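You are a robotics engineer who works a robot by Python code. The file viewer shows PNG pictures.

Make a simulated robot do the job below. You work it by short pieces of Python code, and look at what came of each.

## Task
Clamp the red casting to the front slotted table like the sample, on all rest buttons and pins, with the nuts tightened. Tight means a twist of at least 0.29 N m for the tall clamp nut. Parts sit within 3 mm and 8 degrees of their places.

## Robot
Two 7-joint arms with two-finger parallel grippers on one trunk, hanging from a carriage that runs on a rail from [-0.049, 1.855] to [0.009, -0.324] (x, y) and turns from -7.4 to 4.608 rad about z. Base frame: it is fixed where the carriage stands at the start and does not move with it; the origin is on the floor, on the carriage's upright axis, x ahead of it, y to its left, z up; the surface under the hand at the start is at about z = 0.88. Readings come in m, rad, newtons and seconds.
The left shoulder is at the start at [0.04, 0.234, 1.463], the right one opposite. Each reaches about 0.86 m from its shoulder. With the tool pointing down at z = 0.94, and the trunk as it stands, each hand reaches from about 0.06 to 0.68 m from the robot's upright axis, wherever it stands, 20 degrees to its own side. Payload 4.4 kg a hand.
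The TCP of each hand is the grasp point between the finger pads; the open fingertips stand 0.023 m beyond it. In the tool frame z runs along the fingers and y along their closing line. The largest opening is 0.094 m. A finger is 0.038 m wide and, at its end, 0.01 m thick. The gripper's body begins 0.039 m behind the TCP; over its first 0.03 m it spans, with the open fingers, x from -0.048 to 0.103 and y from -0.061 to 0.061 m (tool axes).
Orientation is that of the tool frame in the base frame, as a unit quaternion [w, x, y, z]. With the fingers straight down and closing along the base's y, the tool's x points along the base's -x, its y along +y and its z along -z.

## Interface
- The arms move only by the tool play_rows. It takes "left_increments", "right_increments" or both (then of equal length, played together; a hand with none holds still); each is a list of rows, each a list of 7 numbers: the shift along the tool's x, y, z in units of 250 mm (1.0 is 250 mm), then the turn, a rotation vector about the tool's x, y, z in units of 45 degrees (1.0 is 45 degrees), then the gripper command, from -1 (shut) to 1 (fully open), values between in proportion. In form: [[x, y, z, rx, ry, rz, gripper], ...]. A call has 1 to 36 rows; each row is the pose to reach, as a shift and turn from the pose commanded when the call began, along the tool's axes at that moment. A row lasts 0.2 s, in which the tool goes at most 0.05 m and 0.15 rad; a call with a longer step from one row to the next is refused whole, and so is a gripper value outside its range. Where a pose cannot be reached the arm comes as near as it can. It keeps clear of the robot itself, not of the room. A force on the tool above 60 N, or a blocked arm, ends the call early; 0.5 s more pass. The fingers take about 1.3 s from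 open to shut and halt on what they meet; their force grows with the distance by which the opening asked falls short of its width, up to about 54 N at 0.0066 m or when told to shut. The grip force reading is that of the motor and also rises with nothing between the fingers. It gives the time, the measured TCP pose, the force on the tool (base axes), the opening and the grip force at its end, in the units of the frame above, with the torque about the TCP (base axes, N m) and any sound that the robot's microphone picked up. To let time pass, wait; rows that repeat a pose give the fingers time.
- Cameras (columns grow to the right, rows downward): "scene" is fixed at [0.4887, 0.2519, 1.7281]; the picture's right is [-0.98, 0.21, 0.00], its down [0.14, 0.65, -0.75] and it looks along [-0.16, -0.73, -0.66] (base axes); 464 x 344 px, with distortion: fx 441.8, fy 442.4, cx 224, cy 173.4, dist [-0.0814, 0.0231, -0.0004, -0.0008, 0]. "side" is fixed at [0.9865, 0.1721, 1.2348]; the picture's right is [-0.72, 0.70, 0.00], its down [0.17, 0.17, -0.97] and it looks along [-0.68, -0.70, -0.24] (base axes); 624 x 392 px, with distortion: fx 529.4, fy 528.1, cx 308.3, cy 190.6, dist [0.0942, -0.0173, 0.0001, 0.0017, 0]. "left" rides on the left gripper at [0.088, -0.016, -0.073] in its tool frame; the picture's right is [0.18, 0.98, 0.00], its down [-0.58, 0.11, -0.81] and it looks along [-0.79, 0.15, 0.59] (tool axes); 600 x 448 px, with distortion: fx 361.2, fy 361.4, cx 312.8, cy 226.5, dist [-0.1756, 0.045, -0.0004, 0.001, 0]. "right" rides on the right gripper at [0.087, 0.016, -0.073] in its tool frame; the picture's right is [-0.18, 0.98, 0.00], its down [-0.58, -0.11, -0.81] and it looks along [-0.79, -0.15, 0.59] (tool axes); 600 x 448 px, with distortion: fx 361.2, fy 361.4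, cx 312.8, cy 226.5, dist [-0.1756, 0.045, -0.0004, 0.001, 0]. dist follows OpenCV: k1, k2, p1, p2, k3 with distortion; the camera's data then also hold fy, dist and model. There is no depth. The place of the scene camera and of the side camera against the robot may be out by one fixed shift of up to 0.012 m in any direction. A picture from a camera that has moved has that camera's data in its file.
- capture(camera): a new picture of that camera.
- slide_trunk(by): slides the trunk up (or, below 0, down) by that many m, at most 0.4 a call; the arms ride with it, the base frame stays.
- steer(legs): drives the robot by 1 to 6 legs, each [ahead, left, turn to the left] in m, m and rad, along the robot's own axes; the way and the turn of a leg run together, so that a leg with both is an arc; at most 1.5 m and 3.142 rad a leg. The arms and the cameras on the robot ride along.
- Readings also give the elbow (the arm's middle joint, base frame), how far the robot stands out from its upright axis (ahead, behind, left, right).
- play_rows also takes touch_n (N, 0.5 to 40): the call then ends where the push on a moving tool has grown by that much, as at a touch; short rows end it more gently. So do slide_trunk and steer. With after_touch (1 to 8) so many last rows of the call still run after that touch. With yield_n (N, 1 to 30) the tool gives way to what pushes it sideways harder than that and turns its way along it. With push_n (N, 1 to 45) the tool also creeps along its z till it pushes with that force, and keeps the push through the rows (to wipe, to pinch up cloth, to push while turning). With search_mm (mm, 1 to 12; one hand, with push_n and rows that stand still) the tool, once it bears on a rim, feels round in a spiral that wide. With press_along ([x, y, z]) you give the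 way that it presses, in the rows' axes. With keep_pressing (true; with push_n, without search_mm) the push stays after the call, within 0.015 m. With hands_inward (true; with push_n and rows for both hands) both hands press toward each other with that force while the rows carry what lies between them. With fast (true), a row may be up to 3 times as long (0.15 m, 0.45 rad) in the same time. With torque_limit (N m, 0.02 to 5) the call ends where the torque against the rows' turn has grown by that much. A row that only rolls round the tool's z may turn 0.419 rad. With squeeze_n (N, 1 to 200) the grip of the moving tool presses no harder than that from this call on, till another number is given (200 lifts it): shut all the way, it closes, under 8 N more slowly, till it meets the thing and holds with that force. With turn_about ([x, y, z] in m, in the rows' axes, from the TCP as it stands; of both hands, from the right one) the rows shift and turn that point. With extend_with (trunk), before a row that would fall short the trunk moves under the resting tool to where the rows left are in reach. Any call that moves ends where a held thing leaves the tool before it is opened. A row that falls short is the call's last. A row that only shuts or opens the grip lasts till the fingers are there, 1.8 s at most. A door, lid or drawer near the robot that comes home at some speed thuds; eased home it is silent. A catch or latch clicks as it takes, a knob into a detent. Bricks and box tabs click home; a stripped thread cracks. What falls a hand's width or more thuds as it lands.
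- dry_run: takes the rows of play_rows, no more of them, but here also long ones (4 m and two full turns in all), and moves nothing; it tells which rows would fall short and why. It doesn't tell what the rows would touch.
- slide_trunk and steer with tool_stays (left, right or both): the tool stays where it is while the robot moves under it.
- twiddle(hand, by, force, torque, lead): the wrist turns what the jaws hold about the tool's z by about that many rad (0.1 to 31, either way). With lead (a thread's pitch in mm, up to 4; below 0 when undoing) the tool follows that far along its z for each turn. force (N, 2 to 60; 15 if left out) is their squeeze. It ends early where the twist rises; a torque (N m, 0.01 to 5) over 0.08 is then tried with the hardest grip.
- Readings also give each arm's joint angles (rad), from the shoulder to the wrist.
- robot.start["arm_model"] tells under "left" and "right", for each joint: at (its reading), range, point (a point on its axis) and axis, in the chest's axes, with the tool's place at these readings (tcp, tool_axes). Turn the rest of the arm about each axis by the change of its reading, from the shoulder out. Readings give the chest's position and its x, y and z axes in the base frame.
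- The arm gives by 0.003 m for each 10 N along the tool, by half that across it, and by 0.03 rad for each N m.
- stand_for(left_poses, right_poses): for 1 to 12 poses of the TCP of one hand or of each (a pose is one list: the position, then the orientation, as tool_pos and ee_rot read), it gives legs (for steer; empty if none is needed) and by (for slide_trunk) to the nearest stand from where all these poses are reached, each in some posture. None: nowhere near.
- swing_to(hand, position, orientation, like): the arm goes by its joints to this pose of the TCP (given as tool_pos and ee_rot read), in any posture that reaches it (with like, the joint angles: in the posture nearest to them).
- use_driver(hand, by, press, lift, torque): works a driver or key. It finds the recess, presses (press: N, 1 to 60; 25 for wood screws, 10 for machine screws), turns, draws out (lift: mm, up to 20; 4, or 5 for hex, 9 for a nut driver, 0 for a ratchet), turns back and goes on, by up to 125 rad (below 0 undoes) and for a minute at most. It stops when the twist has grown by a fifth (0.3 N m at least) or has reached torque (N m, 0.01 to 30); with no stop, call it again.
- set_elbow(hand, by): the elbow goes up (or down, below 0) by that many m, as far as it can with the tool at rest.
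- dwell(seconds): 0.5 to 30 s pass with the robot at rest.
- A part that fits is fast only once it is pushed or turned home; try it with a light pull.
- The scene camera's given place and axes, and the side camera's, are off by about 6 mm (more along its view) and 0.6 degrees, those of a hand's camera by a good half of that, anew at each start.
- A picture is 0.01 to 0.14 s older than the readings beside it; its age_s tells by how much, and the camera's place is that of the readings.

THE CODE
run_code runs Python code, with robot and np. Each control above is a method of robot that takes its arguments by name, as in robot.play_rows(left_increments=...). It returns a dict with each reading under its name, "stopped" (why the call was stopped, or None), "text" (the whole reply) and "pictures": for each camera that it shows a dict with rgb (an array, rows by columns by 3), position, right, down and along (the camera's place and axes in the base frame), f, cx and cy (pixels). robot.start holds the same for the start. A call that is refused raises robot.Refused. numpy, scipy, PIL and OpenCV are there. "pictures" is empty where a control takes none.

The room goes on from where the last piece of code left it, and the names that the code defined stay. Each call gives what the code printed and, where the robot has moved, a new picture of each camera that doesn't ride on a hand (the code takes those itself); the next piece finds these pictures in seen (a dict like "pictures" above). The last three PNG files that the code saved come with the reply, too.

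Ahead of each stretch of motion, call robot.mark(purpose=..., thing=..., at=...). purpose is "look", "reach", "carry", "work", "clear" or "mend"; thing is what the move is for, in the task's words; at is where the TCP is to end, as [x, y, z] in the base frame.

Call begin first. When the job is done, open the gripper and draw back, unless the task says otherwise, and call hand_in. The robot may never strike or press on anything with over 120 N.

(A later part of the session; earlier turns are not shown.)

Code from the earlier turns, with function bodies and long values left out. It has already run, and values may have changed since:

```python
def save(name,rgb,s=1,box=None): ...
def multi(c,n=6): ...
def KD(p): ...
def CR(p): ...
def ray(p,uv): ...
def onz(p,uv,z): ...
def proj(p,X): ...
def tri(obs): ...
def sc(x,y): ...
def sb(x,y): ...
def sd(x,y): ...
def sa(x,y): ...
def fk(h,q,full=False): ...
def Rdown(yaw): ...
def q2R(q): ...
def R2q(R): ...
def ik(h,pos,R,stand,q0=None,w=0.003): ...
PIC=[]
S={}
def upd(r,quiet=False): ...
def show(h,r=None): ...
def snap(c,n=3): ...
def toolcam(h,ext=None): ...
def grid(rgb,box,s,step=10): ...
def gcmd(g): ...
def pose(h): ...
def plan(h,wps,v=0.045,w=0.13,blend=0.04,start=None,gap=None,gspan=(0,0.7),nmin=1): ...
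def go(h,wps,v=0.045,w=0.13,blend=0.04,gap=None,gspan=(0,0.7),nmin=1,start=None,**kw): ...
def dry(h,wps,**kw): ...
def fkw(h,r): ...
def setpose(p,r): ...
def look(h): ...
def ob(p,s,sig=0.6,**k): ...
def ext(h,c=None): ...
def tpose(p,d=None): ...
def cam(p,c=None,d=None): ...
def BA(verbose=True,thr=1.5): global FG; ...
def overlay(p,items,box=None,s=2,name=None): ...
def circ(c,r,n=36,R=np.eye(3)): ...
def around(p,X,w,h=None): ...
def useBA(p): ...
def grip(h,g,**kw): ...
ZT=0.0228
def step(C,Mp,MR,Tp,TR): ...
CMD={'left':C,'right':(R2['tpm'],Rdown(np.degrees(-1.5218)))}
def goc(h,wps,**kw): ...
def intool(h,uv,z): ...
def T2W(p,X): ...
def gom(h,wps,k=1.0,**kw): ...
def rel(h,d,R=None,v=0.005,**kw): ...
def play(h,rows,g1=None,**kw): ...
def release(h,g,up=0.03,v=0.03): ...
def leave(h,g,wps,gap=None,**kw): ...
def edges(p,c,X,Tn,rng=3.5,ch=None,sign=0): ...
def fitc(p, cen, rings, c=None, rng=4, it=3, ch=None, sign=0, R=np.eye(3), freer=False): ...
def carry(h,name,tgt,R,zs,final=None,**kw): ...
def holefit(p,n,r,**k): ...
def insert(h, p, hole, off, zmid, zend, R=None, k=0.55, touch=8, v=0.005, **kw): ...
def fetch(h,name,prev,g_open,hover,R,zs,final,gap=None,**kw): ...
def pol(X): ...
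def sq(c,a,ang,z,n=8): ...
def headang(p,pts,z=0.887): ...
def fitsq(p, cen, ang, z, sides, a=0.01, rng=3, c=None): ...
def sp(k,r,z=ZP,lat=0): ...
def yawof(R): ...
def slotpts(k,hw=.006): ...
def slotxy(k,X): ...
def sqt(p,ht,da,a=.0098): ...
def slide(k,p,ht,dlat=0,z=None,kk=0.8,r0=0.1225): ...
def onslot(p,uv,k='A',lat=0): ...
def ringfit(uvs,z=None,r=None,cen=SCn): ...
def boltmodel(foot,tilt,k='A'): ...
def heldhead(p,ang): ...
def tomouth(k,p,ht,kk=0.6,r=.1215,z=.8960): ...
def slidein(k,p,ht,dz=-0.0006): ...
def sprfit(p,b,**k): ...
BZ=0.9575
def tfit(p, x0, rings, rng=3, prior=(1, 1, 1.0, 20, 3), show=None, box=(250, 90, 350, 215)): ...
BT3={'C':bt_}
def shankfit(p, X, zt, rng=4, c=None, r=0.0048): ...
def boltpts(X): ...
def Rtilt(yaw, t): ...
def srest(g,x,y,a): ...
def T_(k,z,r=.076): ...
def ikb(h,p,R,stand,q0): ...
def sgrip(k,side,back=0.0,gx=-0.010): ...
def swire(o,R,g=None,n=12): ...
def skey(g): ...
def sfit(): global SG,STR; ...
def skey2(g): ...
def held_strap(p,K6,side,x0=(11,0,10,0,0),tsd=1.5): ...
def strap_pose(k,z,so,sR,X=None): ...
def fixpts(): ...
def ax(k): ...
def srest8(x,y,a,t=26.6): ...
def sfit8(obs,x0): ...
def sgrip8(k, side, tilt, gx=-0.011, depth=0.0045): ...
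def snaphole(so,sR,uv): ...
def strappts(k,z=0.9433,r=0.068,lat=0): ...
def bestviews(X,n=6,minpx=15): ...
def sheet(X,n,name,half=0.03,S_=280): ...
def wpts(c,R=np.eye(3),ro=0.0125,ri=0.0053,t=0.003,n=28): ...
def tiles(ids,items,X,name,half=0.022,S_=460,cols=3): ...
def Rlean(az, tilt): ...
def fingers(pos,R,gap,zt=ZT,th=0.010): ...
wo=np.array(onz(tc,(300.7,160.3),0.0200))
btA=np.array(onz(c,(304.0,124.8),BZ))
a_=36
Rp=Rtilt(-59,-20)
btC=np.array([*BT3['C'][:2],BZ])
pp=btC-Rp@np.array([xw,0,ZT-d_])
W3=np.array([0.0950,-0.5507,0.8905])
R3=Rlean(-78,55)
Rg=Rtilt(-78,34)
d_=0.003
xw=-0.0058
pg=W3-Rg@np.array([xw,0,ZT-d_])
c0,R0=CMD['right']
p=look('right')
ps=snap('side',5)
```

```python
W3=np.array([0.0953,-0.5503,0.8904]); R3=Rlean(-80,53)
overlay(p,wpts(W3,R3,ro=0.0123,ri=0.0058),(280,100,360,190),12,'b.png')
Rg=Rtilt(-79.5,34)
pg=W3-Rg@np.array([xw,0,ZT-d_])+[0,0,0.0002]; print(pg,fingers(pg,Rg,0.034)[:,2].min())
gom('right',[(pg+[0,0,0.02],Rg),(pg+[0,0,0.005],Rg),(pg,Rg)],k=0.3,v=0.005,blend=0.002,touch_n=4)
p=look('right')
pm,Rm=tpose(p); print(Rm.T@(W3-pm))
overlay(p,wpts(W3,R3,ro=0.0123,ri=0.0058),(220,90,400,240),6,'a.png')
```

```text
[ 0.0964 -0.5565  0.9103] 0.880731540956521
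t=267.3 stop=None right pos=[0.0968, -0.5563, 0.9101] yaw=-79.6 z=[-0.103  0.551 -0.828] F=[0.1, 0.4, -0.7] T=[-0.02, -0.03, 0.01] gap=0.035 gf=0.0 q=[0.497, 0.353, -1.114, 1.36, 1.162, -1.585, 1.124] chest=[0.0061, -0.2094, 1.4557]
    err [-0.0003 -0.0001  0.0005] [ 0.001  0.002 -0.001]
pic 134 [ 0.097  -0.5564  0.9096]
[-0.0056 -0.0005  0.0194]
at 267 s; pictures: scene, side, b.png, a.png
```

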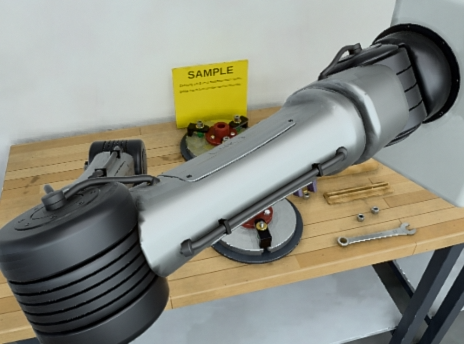

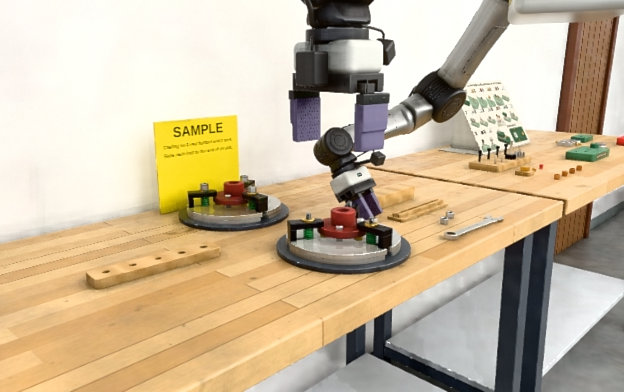

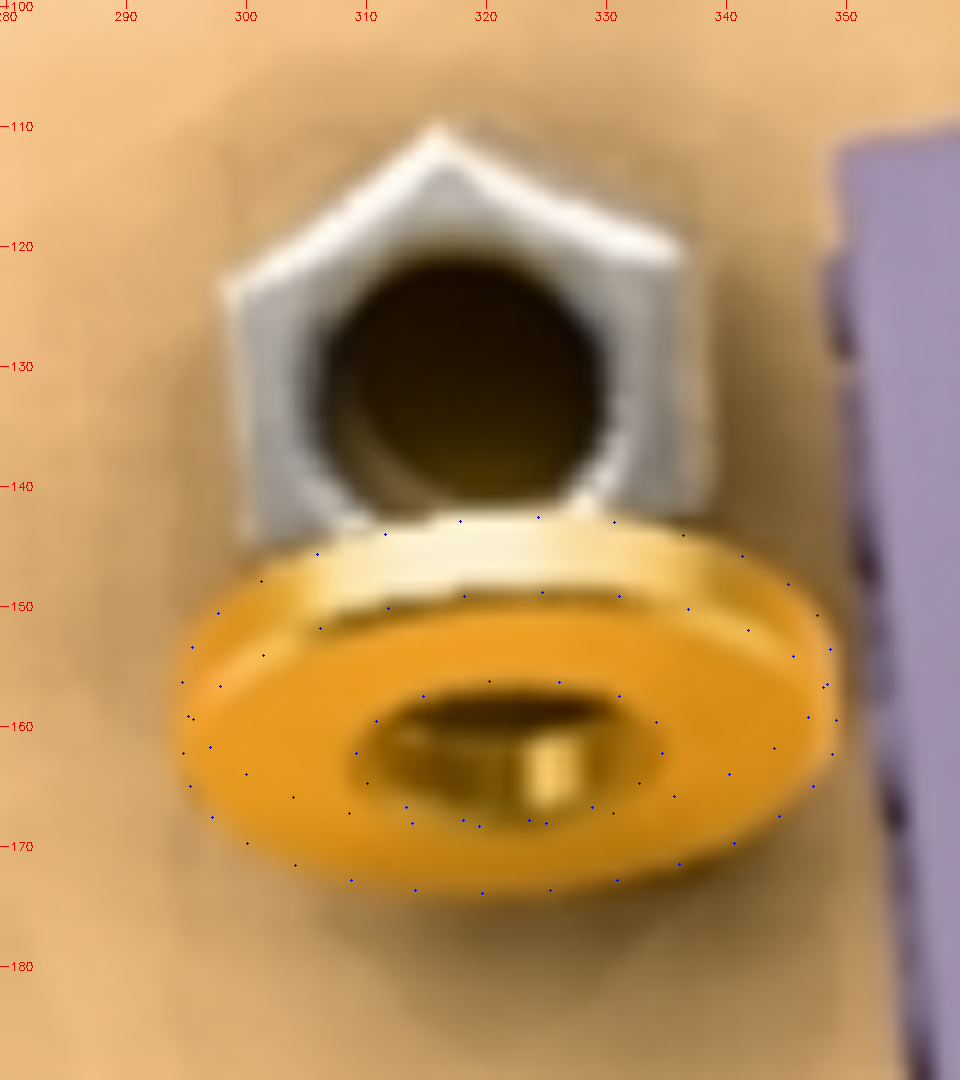

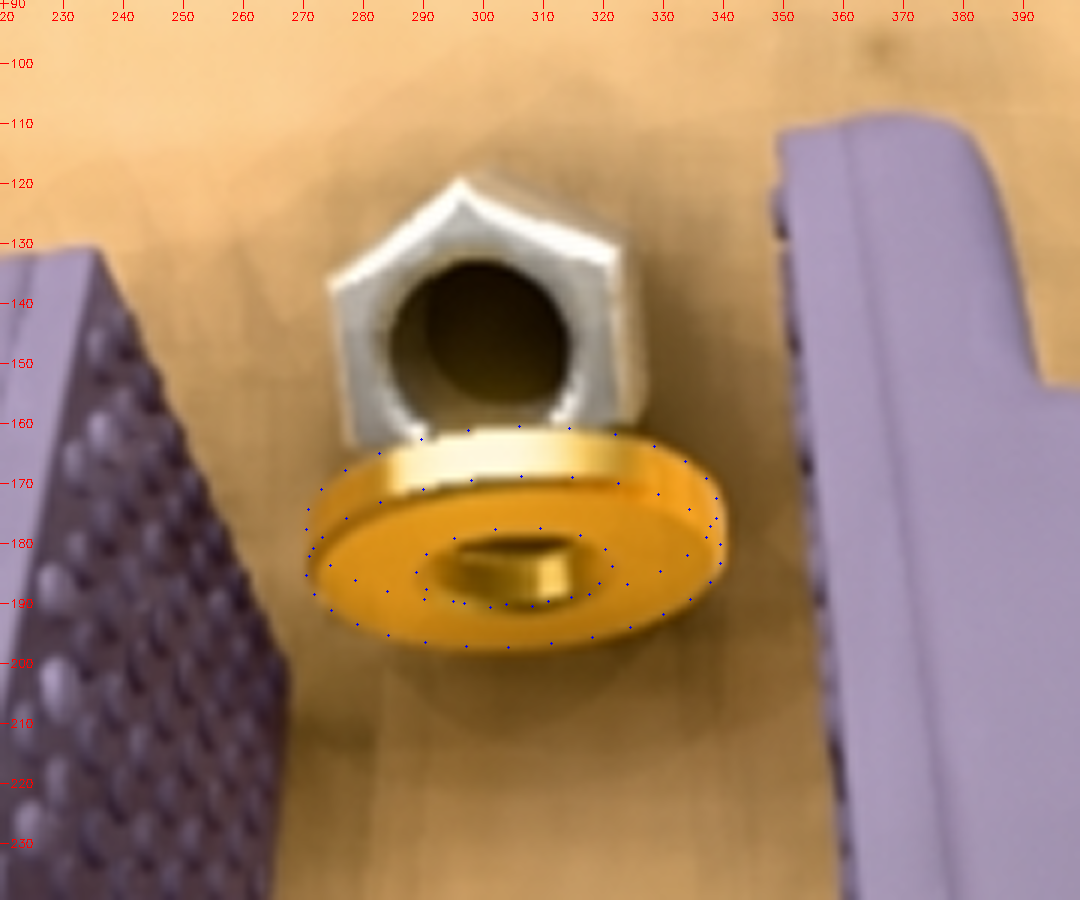

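```python
grip('right',0.0,squeeze_n=25)
p=look('right')
pm,Rm=tpose(p)
wc=Rm.T@(W3-pm); wR=Rm.T@R3; print(wc,np.round(wR,3))
overlay(p,wpts(W3,R3,ro=0.0123,ri=0.0058),(220,90,400,240),6,'a.png')
```

```text
t=268.7 stop=None right pos=[0.0965, -0.5561, 0.9097] yaw=-79.6 z=[-0.103  0.551 -0.828] F=[0.1, -0.2, 0.4] T=[-0.02, 0.0, 0.01] gap=0.0243 gf=20.9 q=[0.497, 0.353, -1.114, 1.36, 1.161, -1.585, 1.122] chest=[0.0061, -0.2094, 1.4557]
    err [-0.0006  0.0001  0.0001] [ 0.001  0.002 -0.001]
pic 135 [ 0.0968 -0.5562  0.9093]
[-0.0056 -0.0003  0.0191] [[-0.946 -0.008 -0.323]
 [-0.005  1.    -0.01 ]
 [ 0.324 -0.007 -0.946]]
at 269 s; pictures: scene, side, a.png
```

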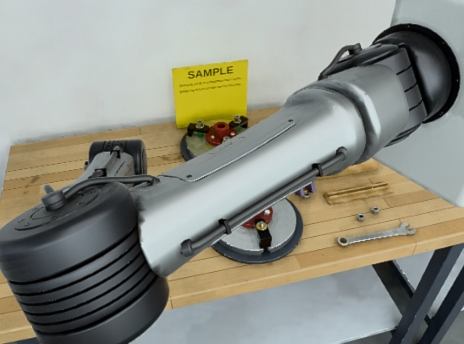

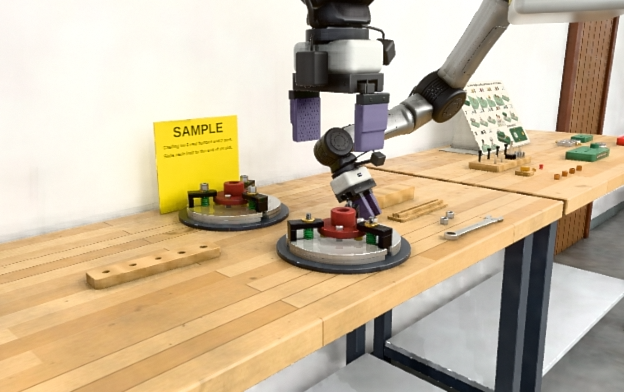

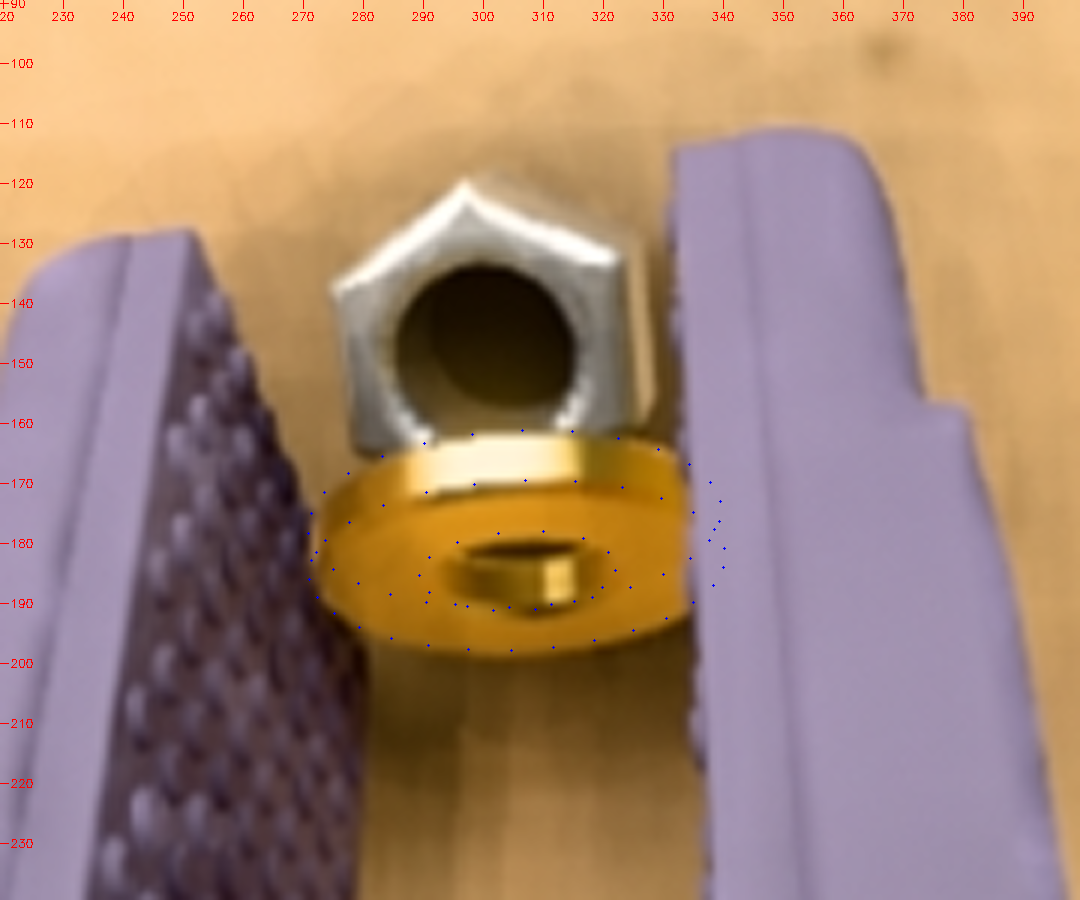

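```python
wc=np.array([-0.0058,0.0,0.0192])
Rp=Rtilt(-59,-19)
btC=np.array([*BT3['C'][:2],BZ]); print(btC)
tg=btC+[0,0,0.018]-Rp@wc
c0,R0=CMD['right']
robot.mark(purpose='carry',thing='washer',at=(btC-[0,0,0.005]-Rp@wc).tolist())
goc('right',[(c0+[0.001,-0.005,0.012],R0),(c0+[0.004,-0.004,0.085],R0),(tg+[-0.015,-0.006,0.022],Rp),(tg,Rp)],blend=0.02,v=0.035)
p=look('right')
pm,Rm=tpose(p)
overlay(p,[circ(btC,0.0042,16),circ(btC-[0,0,0.0142],0.0049,16)]+wpts(pm+Rm@wc,Rm@wR,ro=0.0123,ri=0.0058),(220,70,400,220),6,'a.png')
```

```text
[ 0.2045 -0.5123  0.9575]
t=271.7 stop=None right pos=[0.1983, -0.5036, 0.9921] yaw=-58.9 z=[ 0.169 -0.279 -0.945] F=[-0.7, -1.3, 0.0] T=[0.04, 0.0, 0.01] gap=0.0243 gf=20.8 q=[0.616, 0.244, -1.487, 1.817, 0.305, -1.578, 1.445] chest=[0.0061, -0.2094, 1.4554]
    err [-0.0002 -0.0013  0.0003] [ 0.    -0.001  0.002]
pic 136 [ 0.1981 -0.5026  0.9918]
at 272 s; pictures: scene, side, a.png
```

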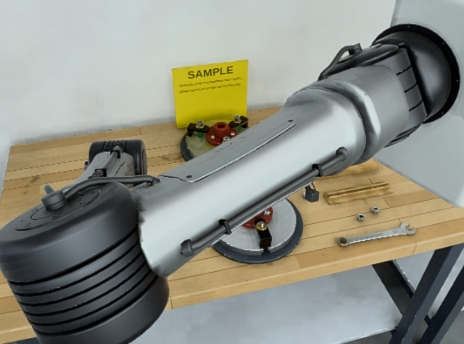

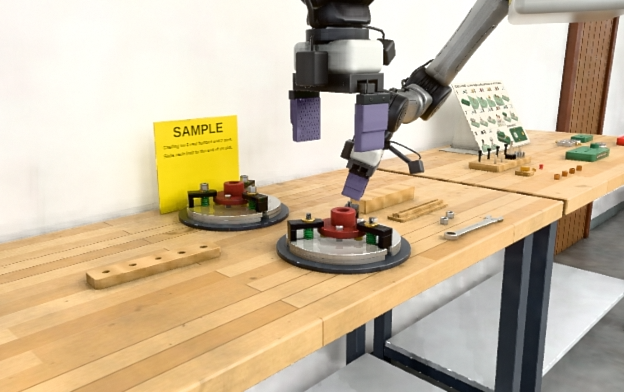

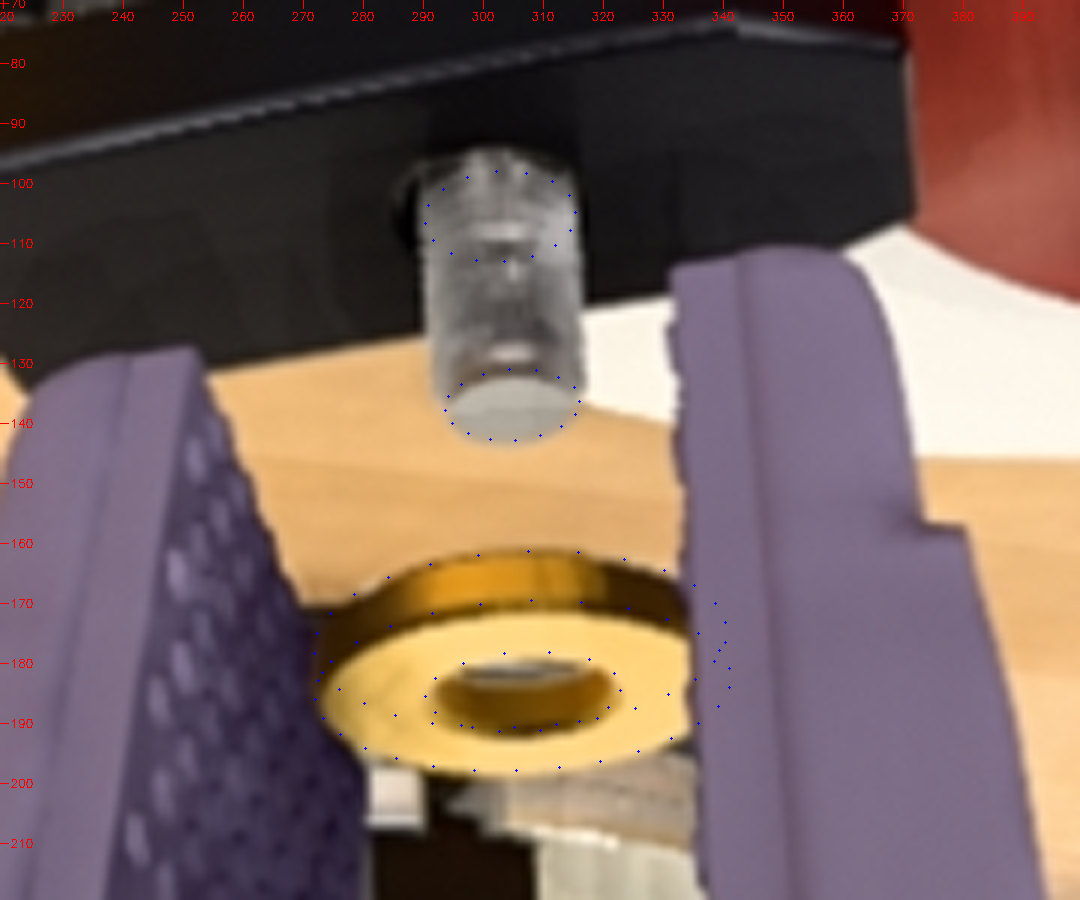

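```python
c=cam(p)
btC=np.array(onz(c,(304.5,137.8),BZ)); print(btC,slotxy('C',btC))
btC=(btC+np.array([*BT3['C'][:2],BZ]))/2
Rp=CMD['right'][1]
wc=np.array([-0.0060,0.0,0.0191])
tg=btC+[0,0,0.0045]-Rp@wc
gom('right',[(tg+[0,0,0.005],None),(tg,None)],k=0.4,v=0.007,blend=0.002)
p=look('right')
pm,Rm=tpose(p)
print(T2W(p,wc)-btC, np.array(S['right_tool_pos'])+Rm@wc-btC)
overlay(p,[circ(btC,0.0042,16),circ(btC-[0,0,0.0148],0.0049,16)]+wpts(pm+Rm@wc,Rm@wR,ro=0.0123,ri=0.0058),(220,70,400,220),6,'a.png')
```

```text
[ 0.2045 -0.5128  0.9575] [0.0687 0.0004 0.9575]
t=272.9 stop=None right pos=[0.1979, -0.5019, 0.9792] yaw=-58.9 z=[ 0.169 -0.279 -0.945] F=[-1.0, 0.6, 0.0] T=[0.02, 0.04, 0.02] gap=0.0243 gf=21.1 q=[0.604, 0.243, -1.492, 1.784, 0.291, -1.545, 1.44] chest=[0.0061, -0.2094, 1.4553]
    err [-0.0006  0.0003  0.0011] [ 0.    -0.001  0.002]
pic 137 [ 0.199  -0.5022  0.9787]
[0.0006 0.0002 0.0051] [-0.0004  0.0005  0.0056]
at 273 s; pictures: scene, side, a.png
```

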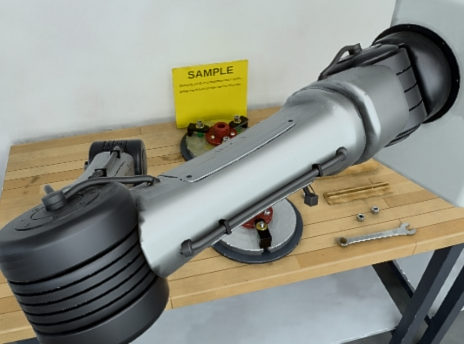

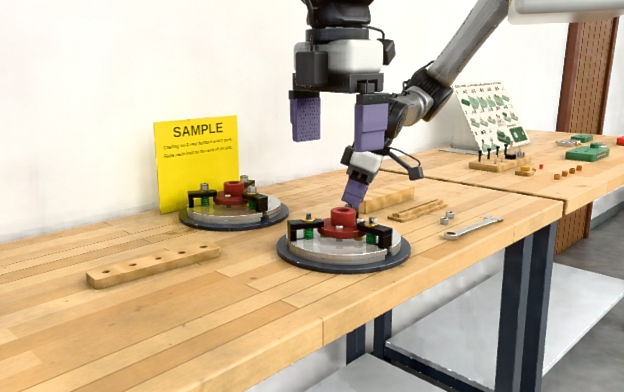

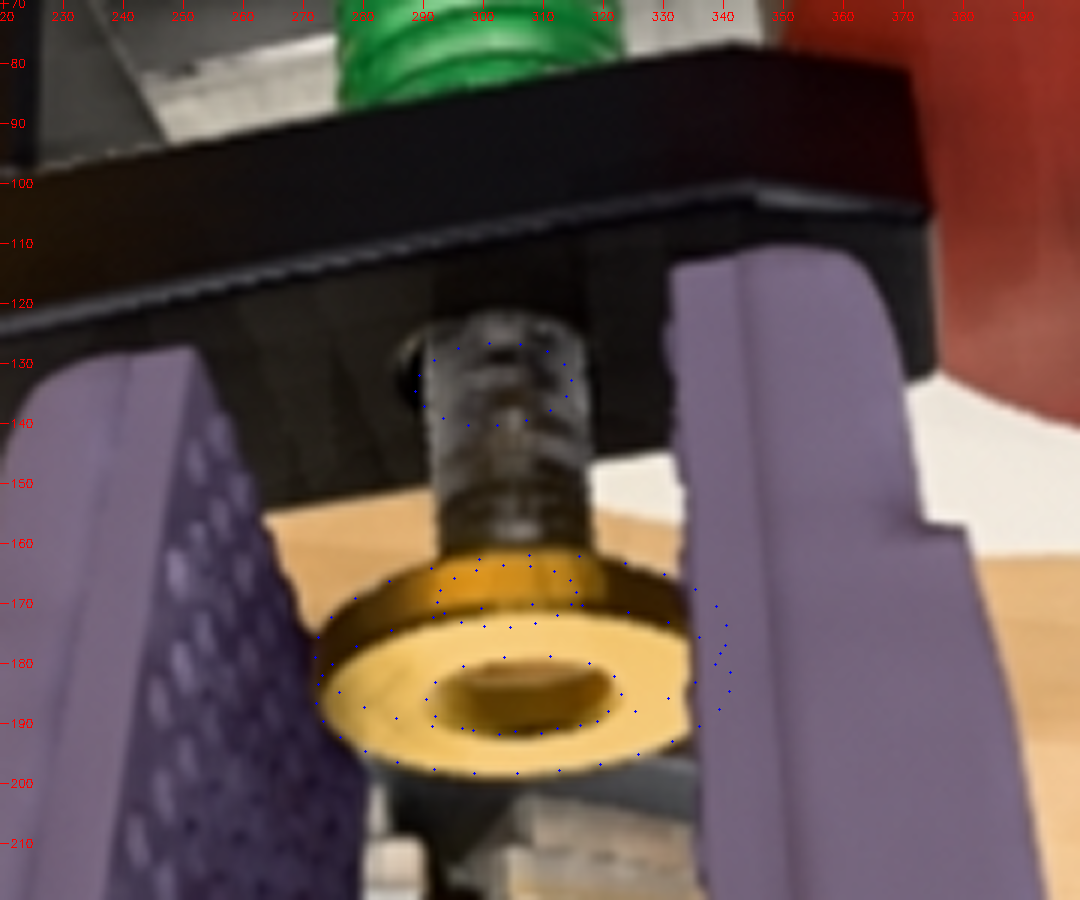

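```python
c0=CMD['right'][0].copy()
goc('right',[(c0+[0,-0.0002,-0.0103],None)],v=0.003,touch_n=3)
p=look('right')
pm,Rm=tpose(p)
print(T2W(p,wc)-btC)
overlay(p,[circ(btC,0.0042,16)]+wpts(pm+Rm@wc,Rm@wR,ro=0.0123,ri=0.0058),(220,90,400,240),6,'a.png')
```

```text
t=274.3 stop=None right pos=[0.1984, -0.503, 0.97] yaw=-58.9 z=[ 0.169 -0.279 -0.945] F=[0.5, -0.6, -0.4] T=[0.01, -0.02, 0.0] gap=0.0243 gf=20.4 q=[0.592, 0.241, -1.497, 1.759, 0.281, -1.52, 1.438] chest=[0.0061, -0.2094, 1.4553]
    err [-0.0001 -0.0006  0.0022] [ 0.    -0.001  0.002]
pic 138 [ 0.1977 -0.5023  0.9696]
[-0.0007  0.0001 -0.004 ]
at 274 s; pictures: scene, side, a.png
```

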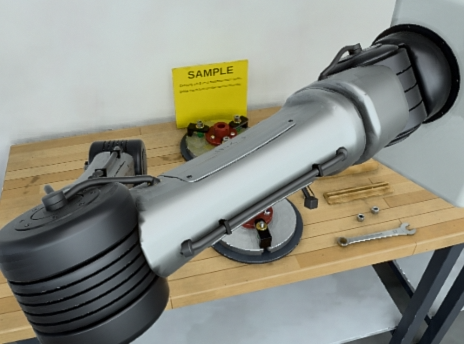

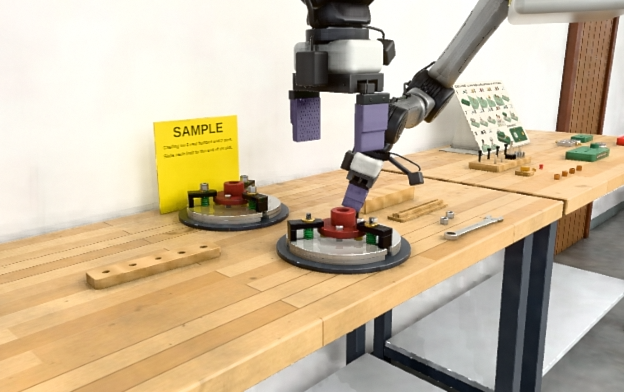

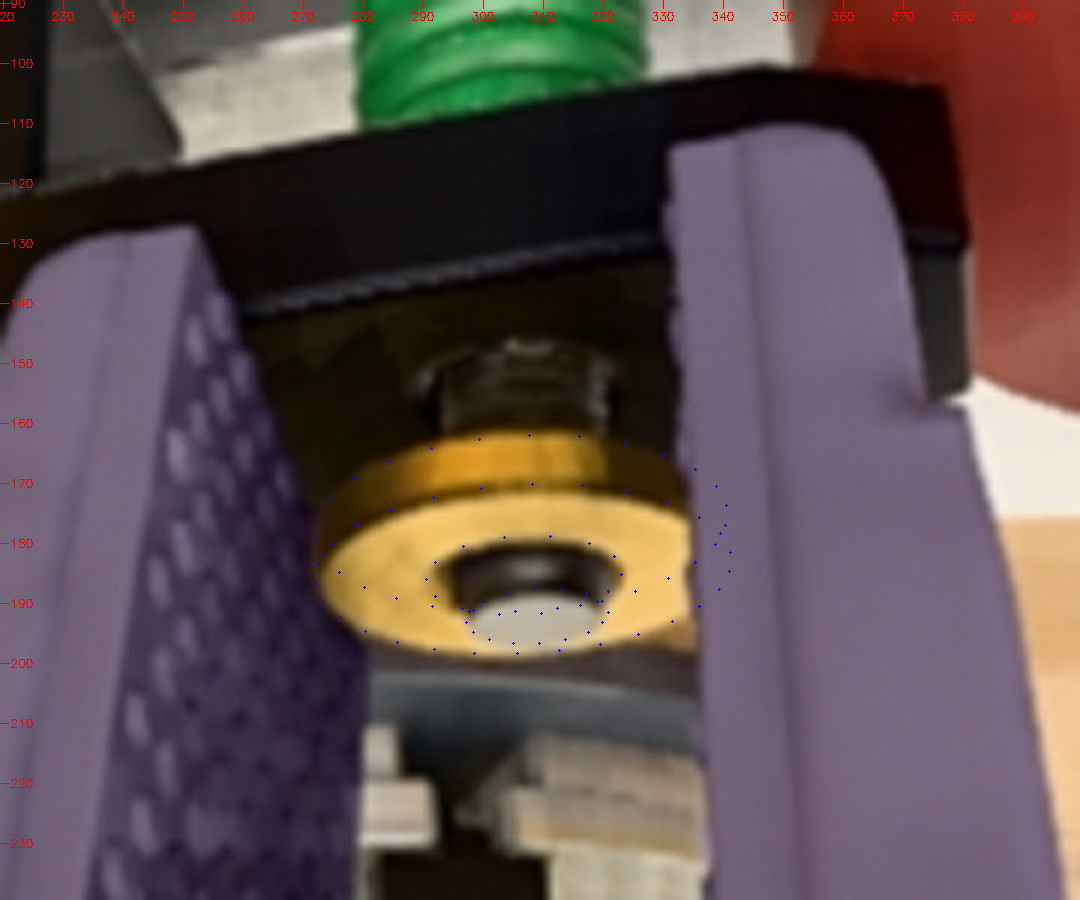

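```python
def nutpts(c,ang,af=0.016,h=0.015,R=np.eye(3)):
    # c: centre of top face; ang: direction of a corner (deg)
    c=np.array(c); rc=af/2/np.cos(np.pi/6)
    V=[R@np.array([rc*np.cos(np.radians(ang+60*i)),rc*np.sin(np.radians(ang+60*i)),0]) for i in range(7)]
    top=np.array([c+V[i]*(1-t)+V[i+1]*t for i in range(6) for t in (0,.25,.5,.75)])
    z=R[:,2]
    ed=np.array([c+V[i]-z*h*t for i in range(6) for t in (.25,.5,.75)])
    return [top,top-z*h,circ(c,0.005,14,R),ed]
for i,pts in ((132,[(316,110.5),(298.3,123.5),(336.5,120),(318,133)]),(134,[(296.3,119.5),(274.3,136.8),(323,131),(299.5,147.5)])):
    c=cam(PIC[i]); P=[np.array(onz(c,uv,0.894)) for uv in pts]
    print(i,np.round(P,4),[ (round(np.degrees(np.arctan2(*(q-P[3])[1::-1])),1),round(np.linalg.norm(q-P[3]),4)) for q in P[:3]])
N3=np.array([0.0933,-0.5382,0.895])
tiles([132,134,22,34,103,102],nutpts(N3,98,0.016,0.015),N3-[0,0,0.007],'a.png',half=0.02)
```

```text
132 [[ 0.0918 -0.5287  0.894 ]
 [ 0.0844 -0.5346  0.894 ]
 [ 0.1008 -0.5321  0.894 ]
 [ 0.0932 -0.5382  0.894 ]] [(np.float64(98.3), np.float64(0.0097)), (np.float64(157.9), np.float64(0.0095)), (np.float64(38.5), np.float64(0.0098))]
134 [[ 0.0924 -0.5288  0.894 ]
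 [ 0.0849 -0.5347  0.894 ]
 [ 0.1014 -0.5322  0.894 ]
 [ 0.0936 -0.5381  0.894 ]] [(np.float64(97.6), np.float64(0.0094)), (np.float64(159.0), np.float64(0.0093)), (np.float64(36.8), np.float64(0.0097))]
at 274 s; pictures: a.png
```

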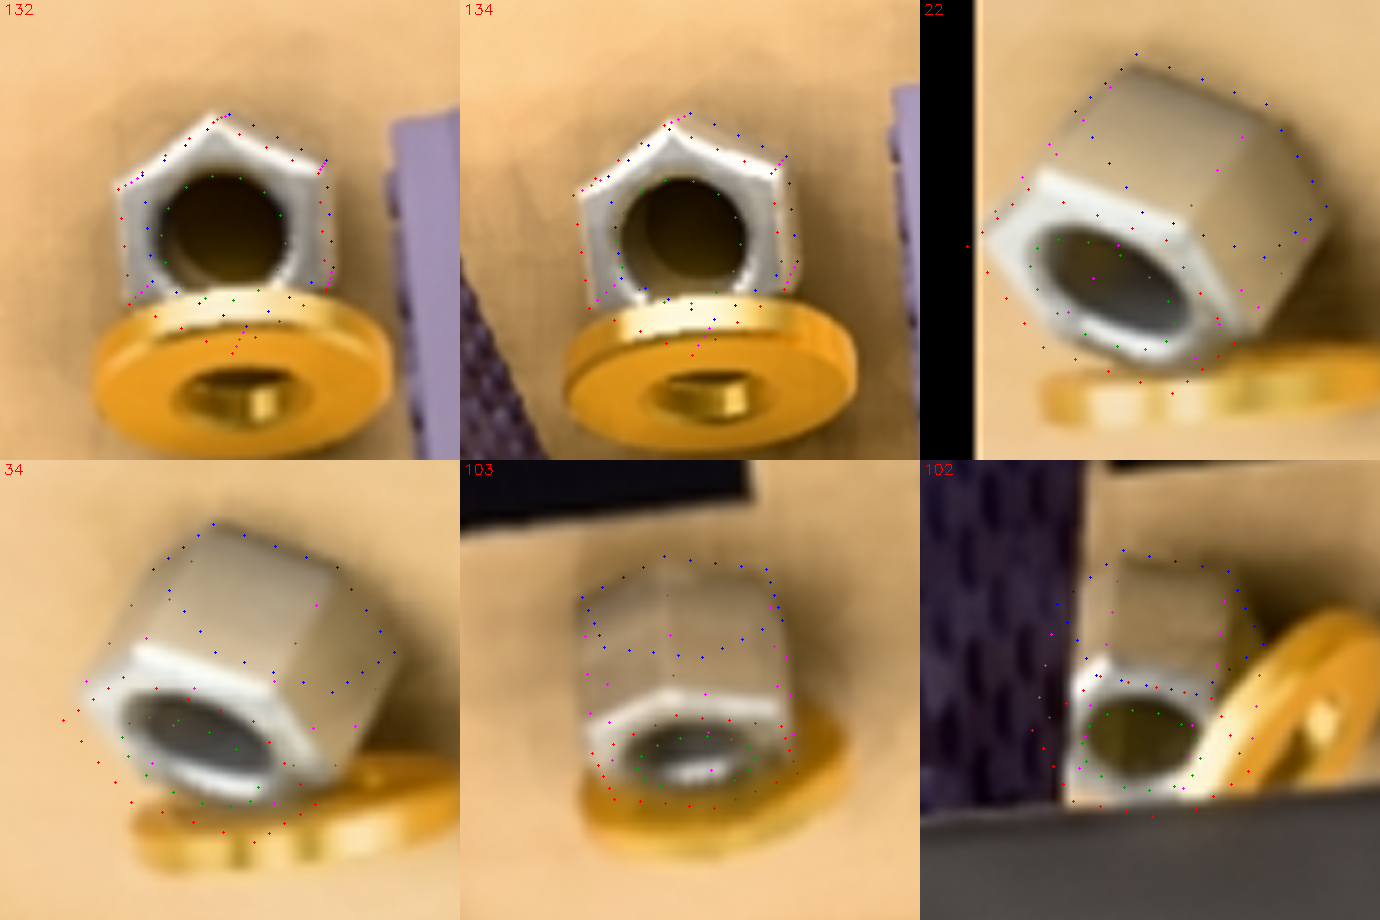

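```python
N3=np.array([0.0934,-0.5381,0.894])
c0,R0=CMD['right']
RN=Rdown(38)
hov=np.array([N3[0],N3[1],0.938])
wps=[(np.array([c0[0]-0.002,c0[1]+0.003,1.012]),R0),(np.array([hov[0]+0.008,hov[1],1.0]),Rdown(25)),(hov,RN)]
dry('right',wps+[(hov-[0,0,0.031],RN),(hov+[0,0,0.07],Rdown(60)),(np.array([0.2045,-0.5125,1.01]),Rdown(140)),(np.array([0.2045,-0.5125,0.98]),Rdown(140))],start=CMD['right'])
robot.mark(purpose='clear',thing='washer',at=wps[0][0].tolist())
grip('right',0.033)
p=look('right'); overlay(p,[],(220,90,400,240),6,'b.png')
robot.mark(purpose='reach',thing='tall clamp nut',at=[hov[0],hov[1],0.907])
goc('right',wps,blend=0.025,gap=0.030)
p=look('right')
overlay(p,nutpts(N3,38,0.017,0.014),(230,50,380,190),7,'a.png')
```

```text
32 right hand would fall short: row 28, 29, 30, 31, 32 (row 28: the arm would meet the robot's body; short by 0.001 m and 0.559 rad; another posture of the arm reaches the last pose; with extend_with the robot looks for a place from which the rows are in reach)
t=275.1 stop=None right pos=[0.1984, -0.5029, 0.9699] yaw=-58.9 z=[ 0.169 -0.279 -0.945] F=[0.4, 0.4, 0.5] T=[0.02, 0.0, 0.01] gap=0.0331 gf=0.1 q=[0.592, 0.241, -1.497, 1.759, 0.281, -1.52, 1.438] chest=[0.0061, -0.2094, 1.4553]
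    err [-0.0001 -0.0005  0.0021] [ 0.    -0.001  0.002]
pic 139 [ 0.1977 -0.5023  0.9695]
t=278.9 stop=None right pos=[0.0918, -0.5393, 0.9376] yaw=38.3 z=[ 0.001  0.003 -1.   ] F=[0.3, -0.4, -0.5] T=[-0.02, 0.02, 0.0] gap=0.0301 gf=0.1 q=[0.927, 0.461, -1.883, 1.801, 0.819, -1.199, -0.166] chest=[0.0062, -0.2107, 1.4538]
    err [-0.0016 -0.0012 -0.0004] [ 0.003 -0.001  0.005]
pic 140 [ 0.0918 -0.5392  0.9372]
at 279 s; pictures: scene, side, b.png, a.png
```

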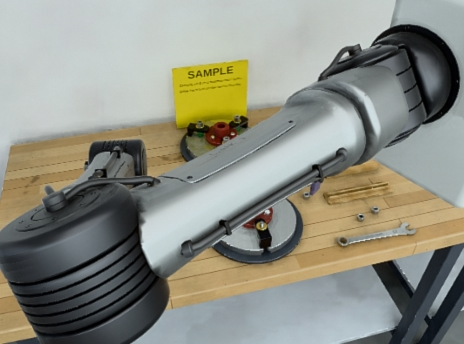

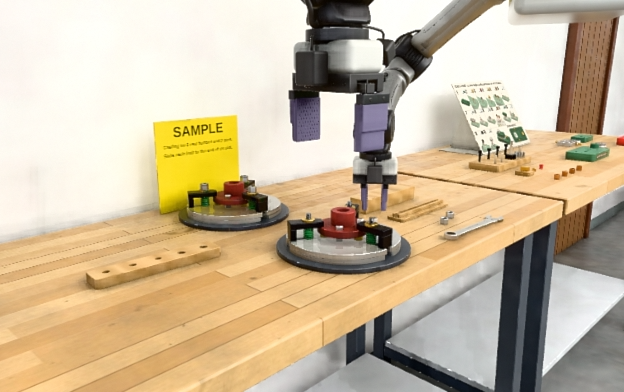

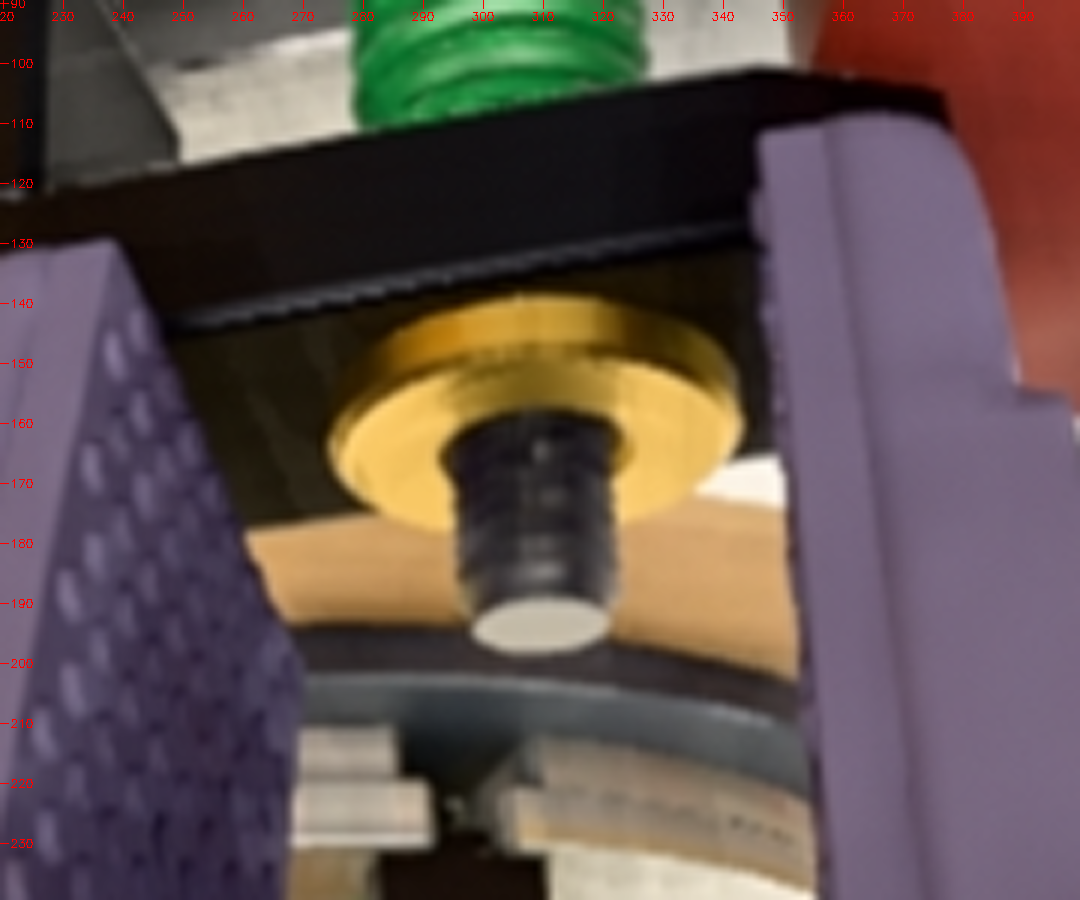

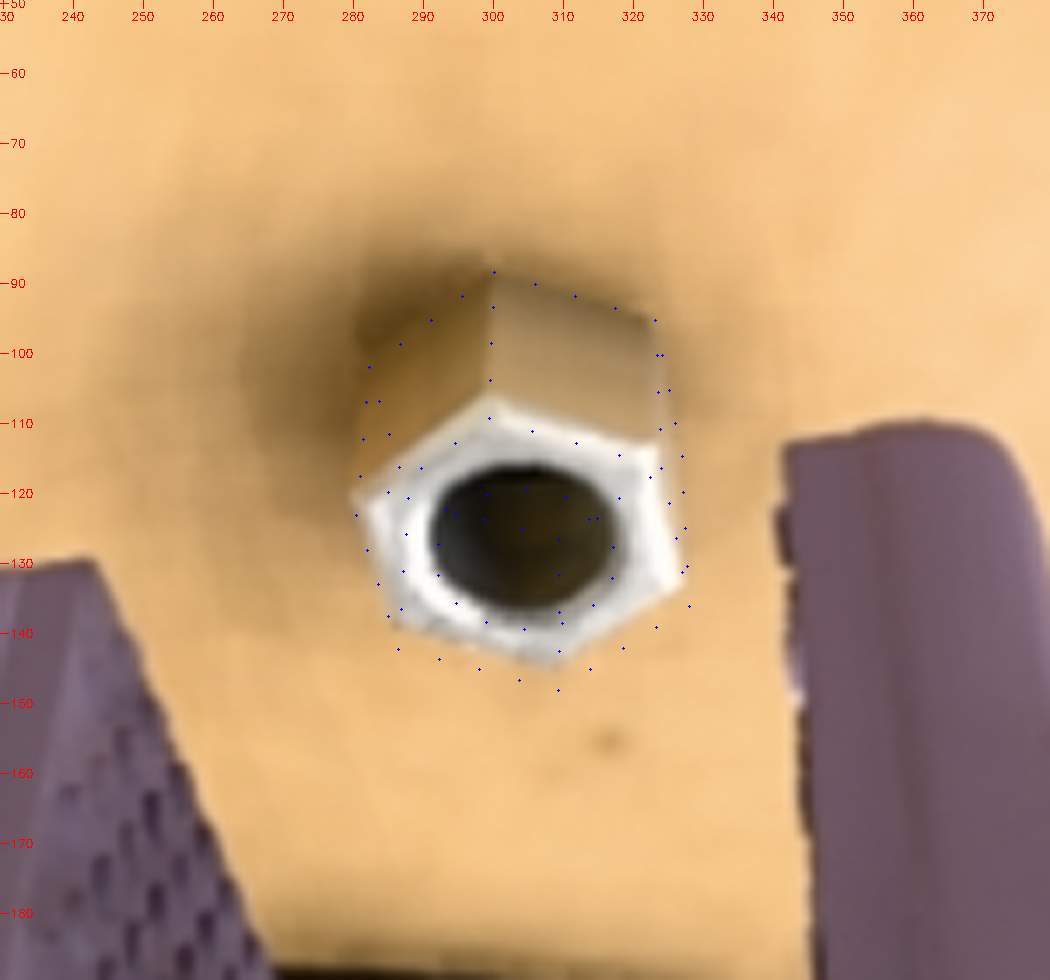

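```python
c=cam(p)
for z in (0.892,0.893,0.894): print(z,np.round(onz(c,(304.3,126.6),z),4))
N3=np.array([0.0932,-0.5382,0.893])
tg=np.array([N3[0],N3[1],0.9068])
gom('right',[(tg+[0,0,0.018],None),(tg+[0,0,0.004],None),(tg,None)],k=0.4,v=0.006,blend=0.002,touch_n=5)
p=look('right')
pm,Rm=tpose(p); print(Rm.T@(N3-pm))
overlay(p,nutpts(N3,38,0.017,0.013)+[np.array([T2W(p,[0,0,z]) for z in np.linspace(0.0138,0.0268,3)])],(230,90,380,230),7,'a.png')
print([l for l in S['text'].split('\n') if 'allow' in l])
```

```text
0.892 [ 0.0935 -0.5382  0.892 ]
0.893 [ 0.0928 -0.5385  0.893 ]
0.894 [ 0.0921 -0.5389  0.894 ]
t=280.9 stop=None right pos=[0.0939, -0.5372, 0.9072] yaw=38.2 z=[ 0.001  0.003 -1.   ] F=[0.0, -0.4, 0.1] T=[-0.02, -0.01, -0.01] gap=0.0301 gf=0.2 q=[0.892, 0.428, -1.906, 1.705, 0.798, -1.136, -0.18] chest=[0.0066, -0.2093, 1.456]
    err [0.0001 0.0006 0.0001] [ 0.003 -0.001  0.003]
pic 141 [ 0.0939 -0.5373  0.9073]
[ 0.0012 -0.0003  0.0143]
["right joints allow a turn about the tool's z of: [4.363, -3.316]"]
at 281 s; pictures: scene, side, a.png
```

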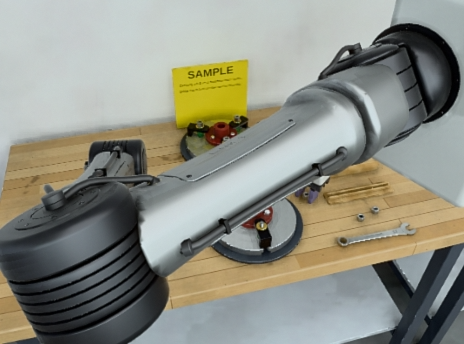

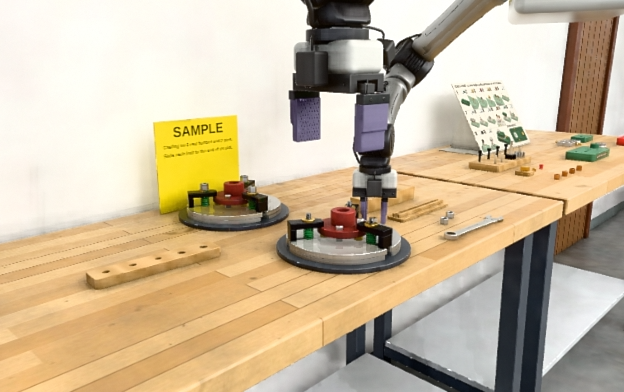

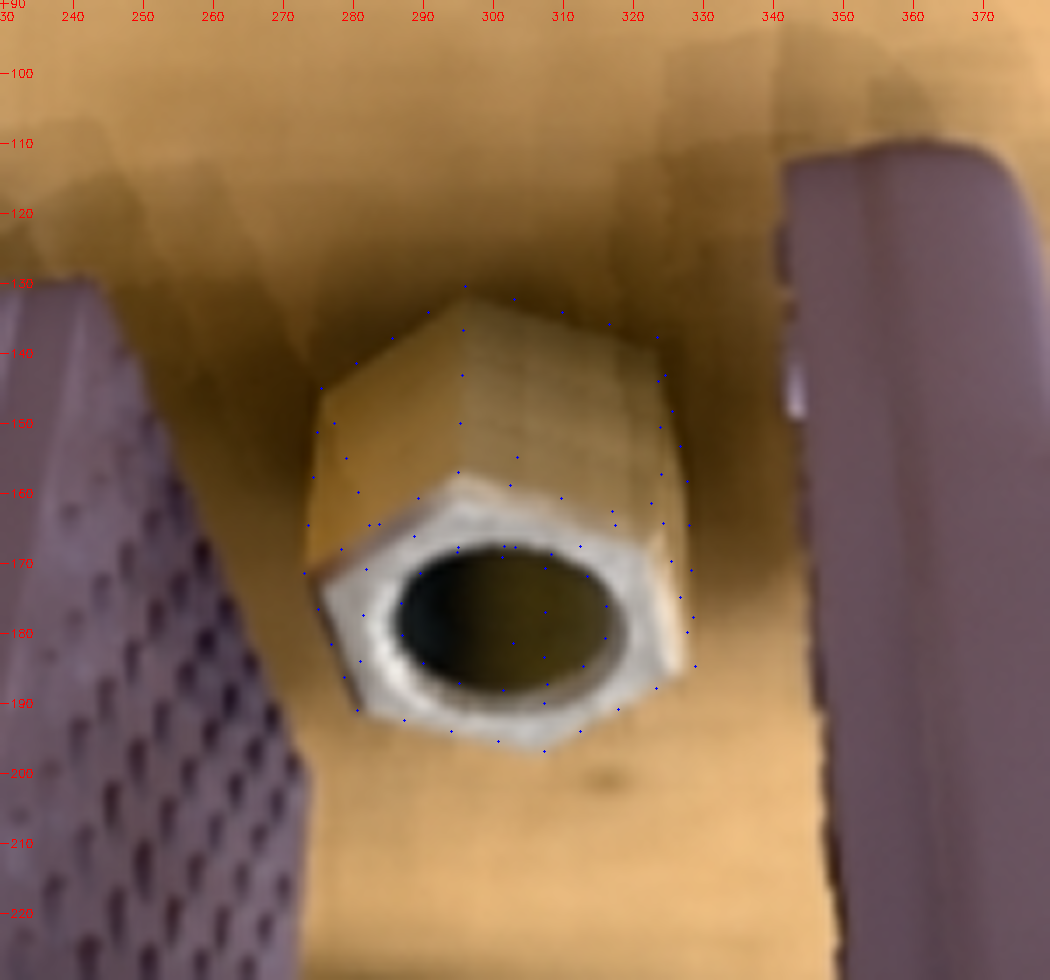

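```python
c0,R0=CMD['right']
rows=[[0.0008/0.25,0,0,0,0,0,-1]]*6
r=upd(robot.play_rows(right_increments=rows,squeeze_n=30))
CMD['right']=(c0+R0@np.array([0.0008,0,0]),R0)
show('right')
p=look('right')
pm,Rm=tpose(p); no=Rm.T@(N3-pm); print(no)
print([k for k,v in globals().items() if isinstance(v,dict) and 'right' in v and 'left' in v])
overlay(p,nutpts(T2W(p,[0,0,0.0142]),yawof(Rm),0.017,0.013),(230,90,380,230),7,'a.png')
for y in (70,80,90,100):
    dry('right',[(CMD['right'][0]+[0,0,0.07],R0),(np.array([0.2045,-0.5125,1.01]),Rdown(y)),(np.array([0.2045,-0.5125,0.984]),Rdown(y))],start=CMD['right'])
```

```text
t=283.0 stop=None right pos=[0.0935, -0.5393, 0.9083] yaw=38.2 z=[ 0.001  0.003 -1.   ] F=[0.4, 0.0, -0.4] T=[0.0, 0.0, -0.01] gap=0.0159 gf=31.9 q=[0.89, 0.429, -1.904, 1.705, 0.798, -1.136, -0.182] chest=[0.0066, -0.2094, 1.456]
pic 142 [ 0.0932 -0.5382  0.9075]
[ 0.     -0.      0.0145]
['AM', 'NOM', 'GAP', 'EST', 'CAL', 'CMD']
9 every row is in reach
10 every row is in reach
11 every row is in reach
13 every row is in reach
at 283 s; pictures: scene, side, a.png
```

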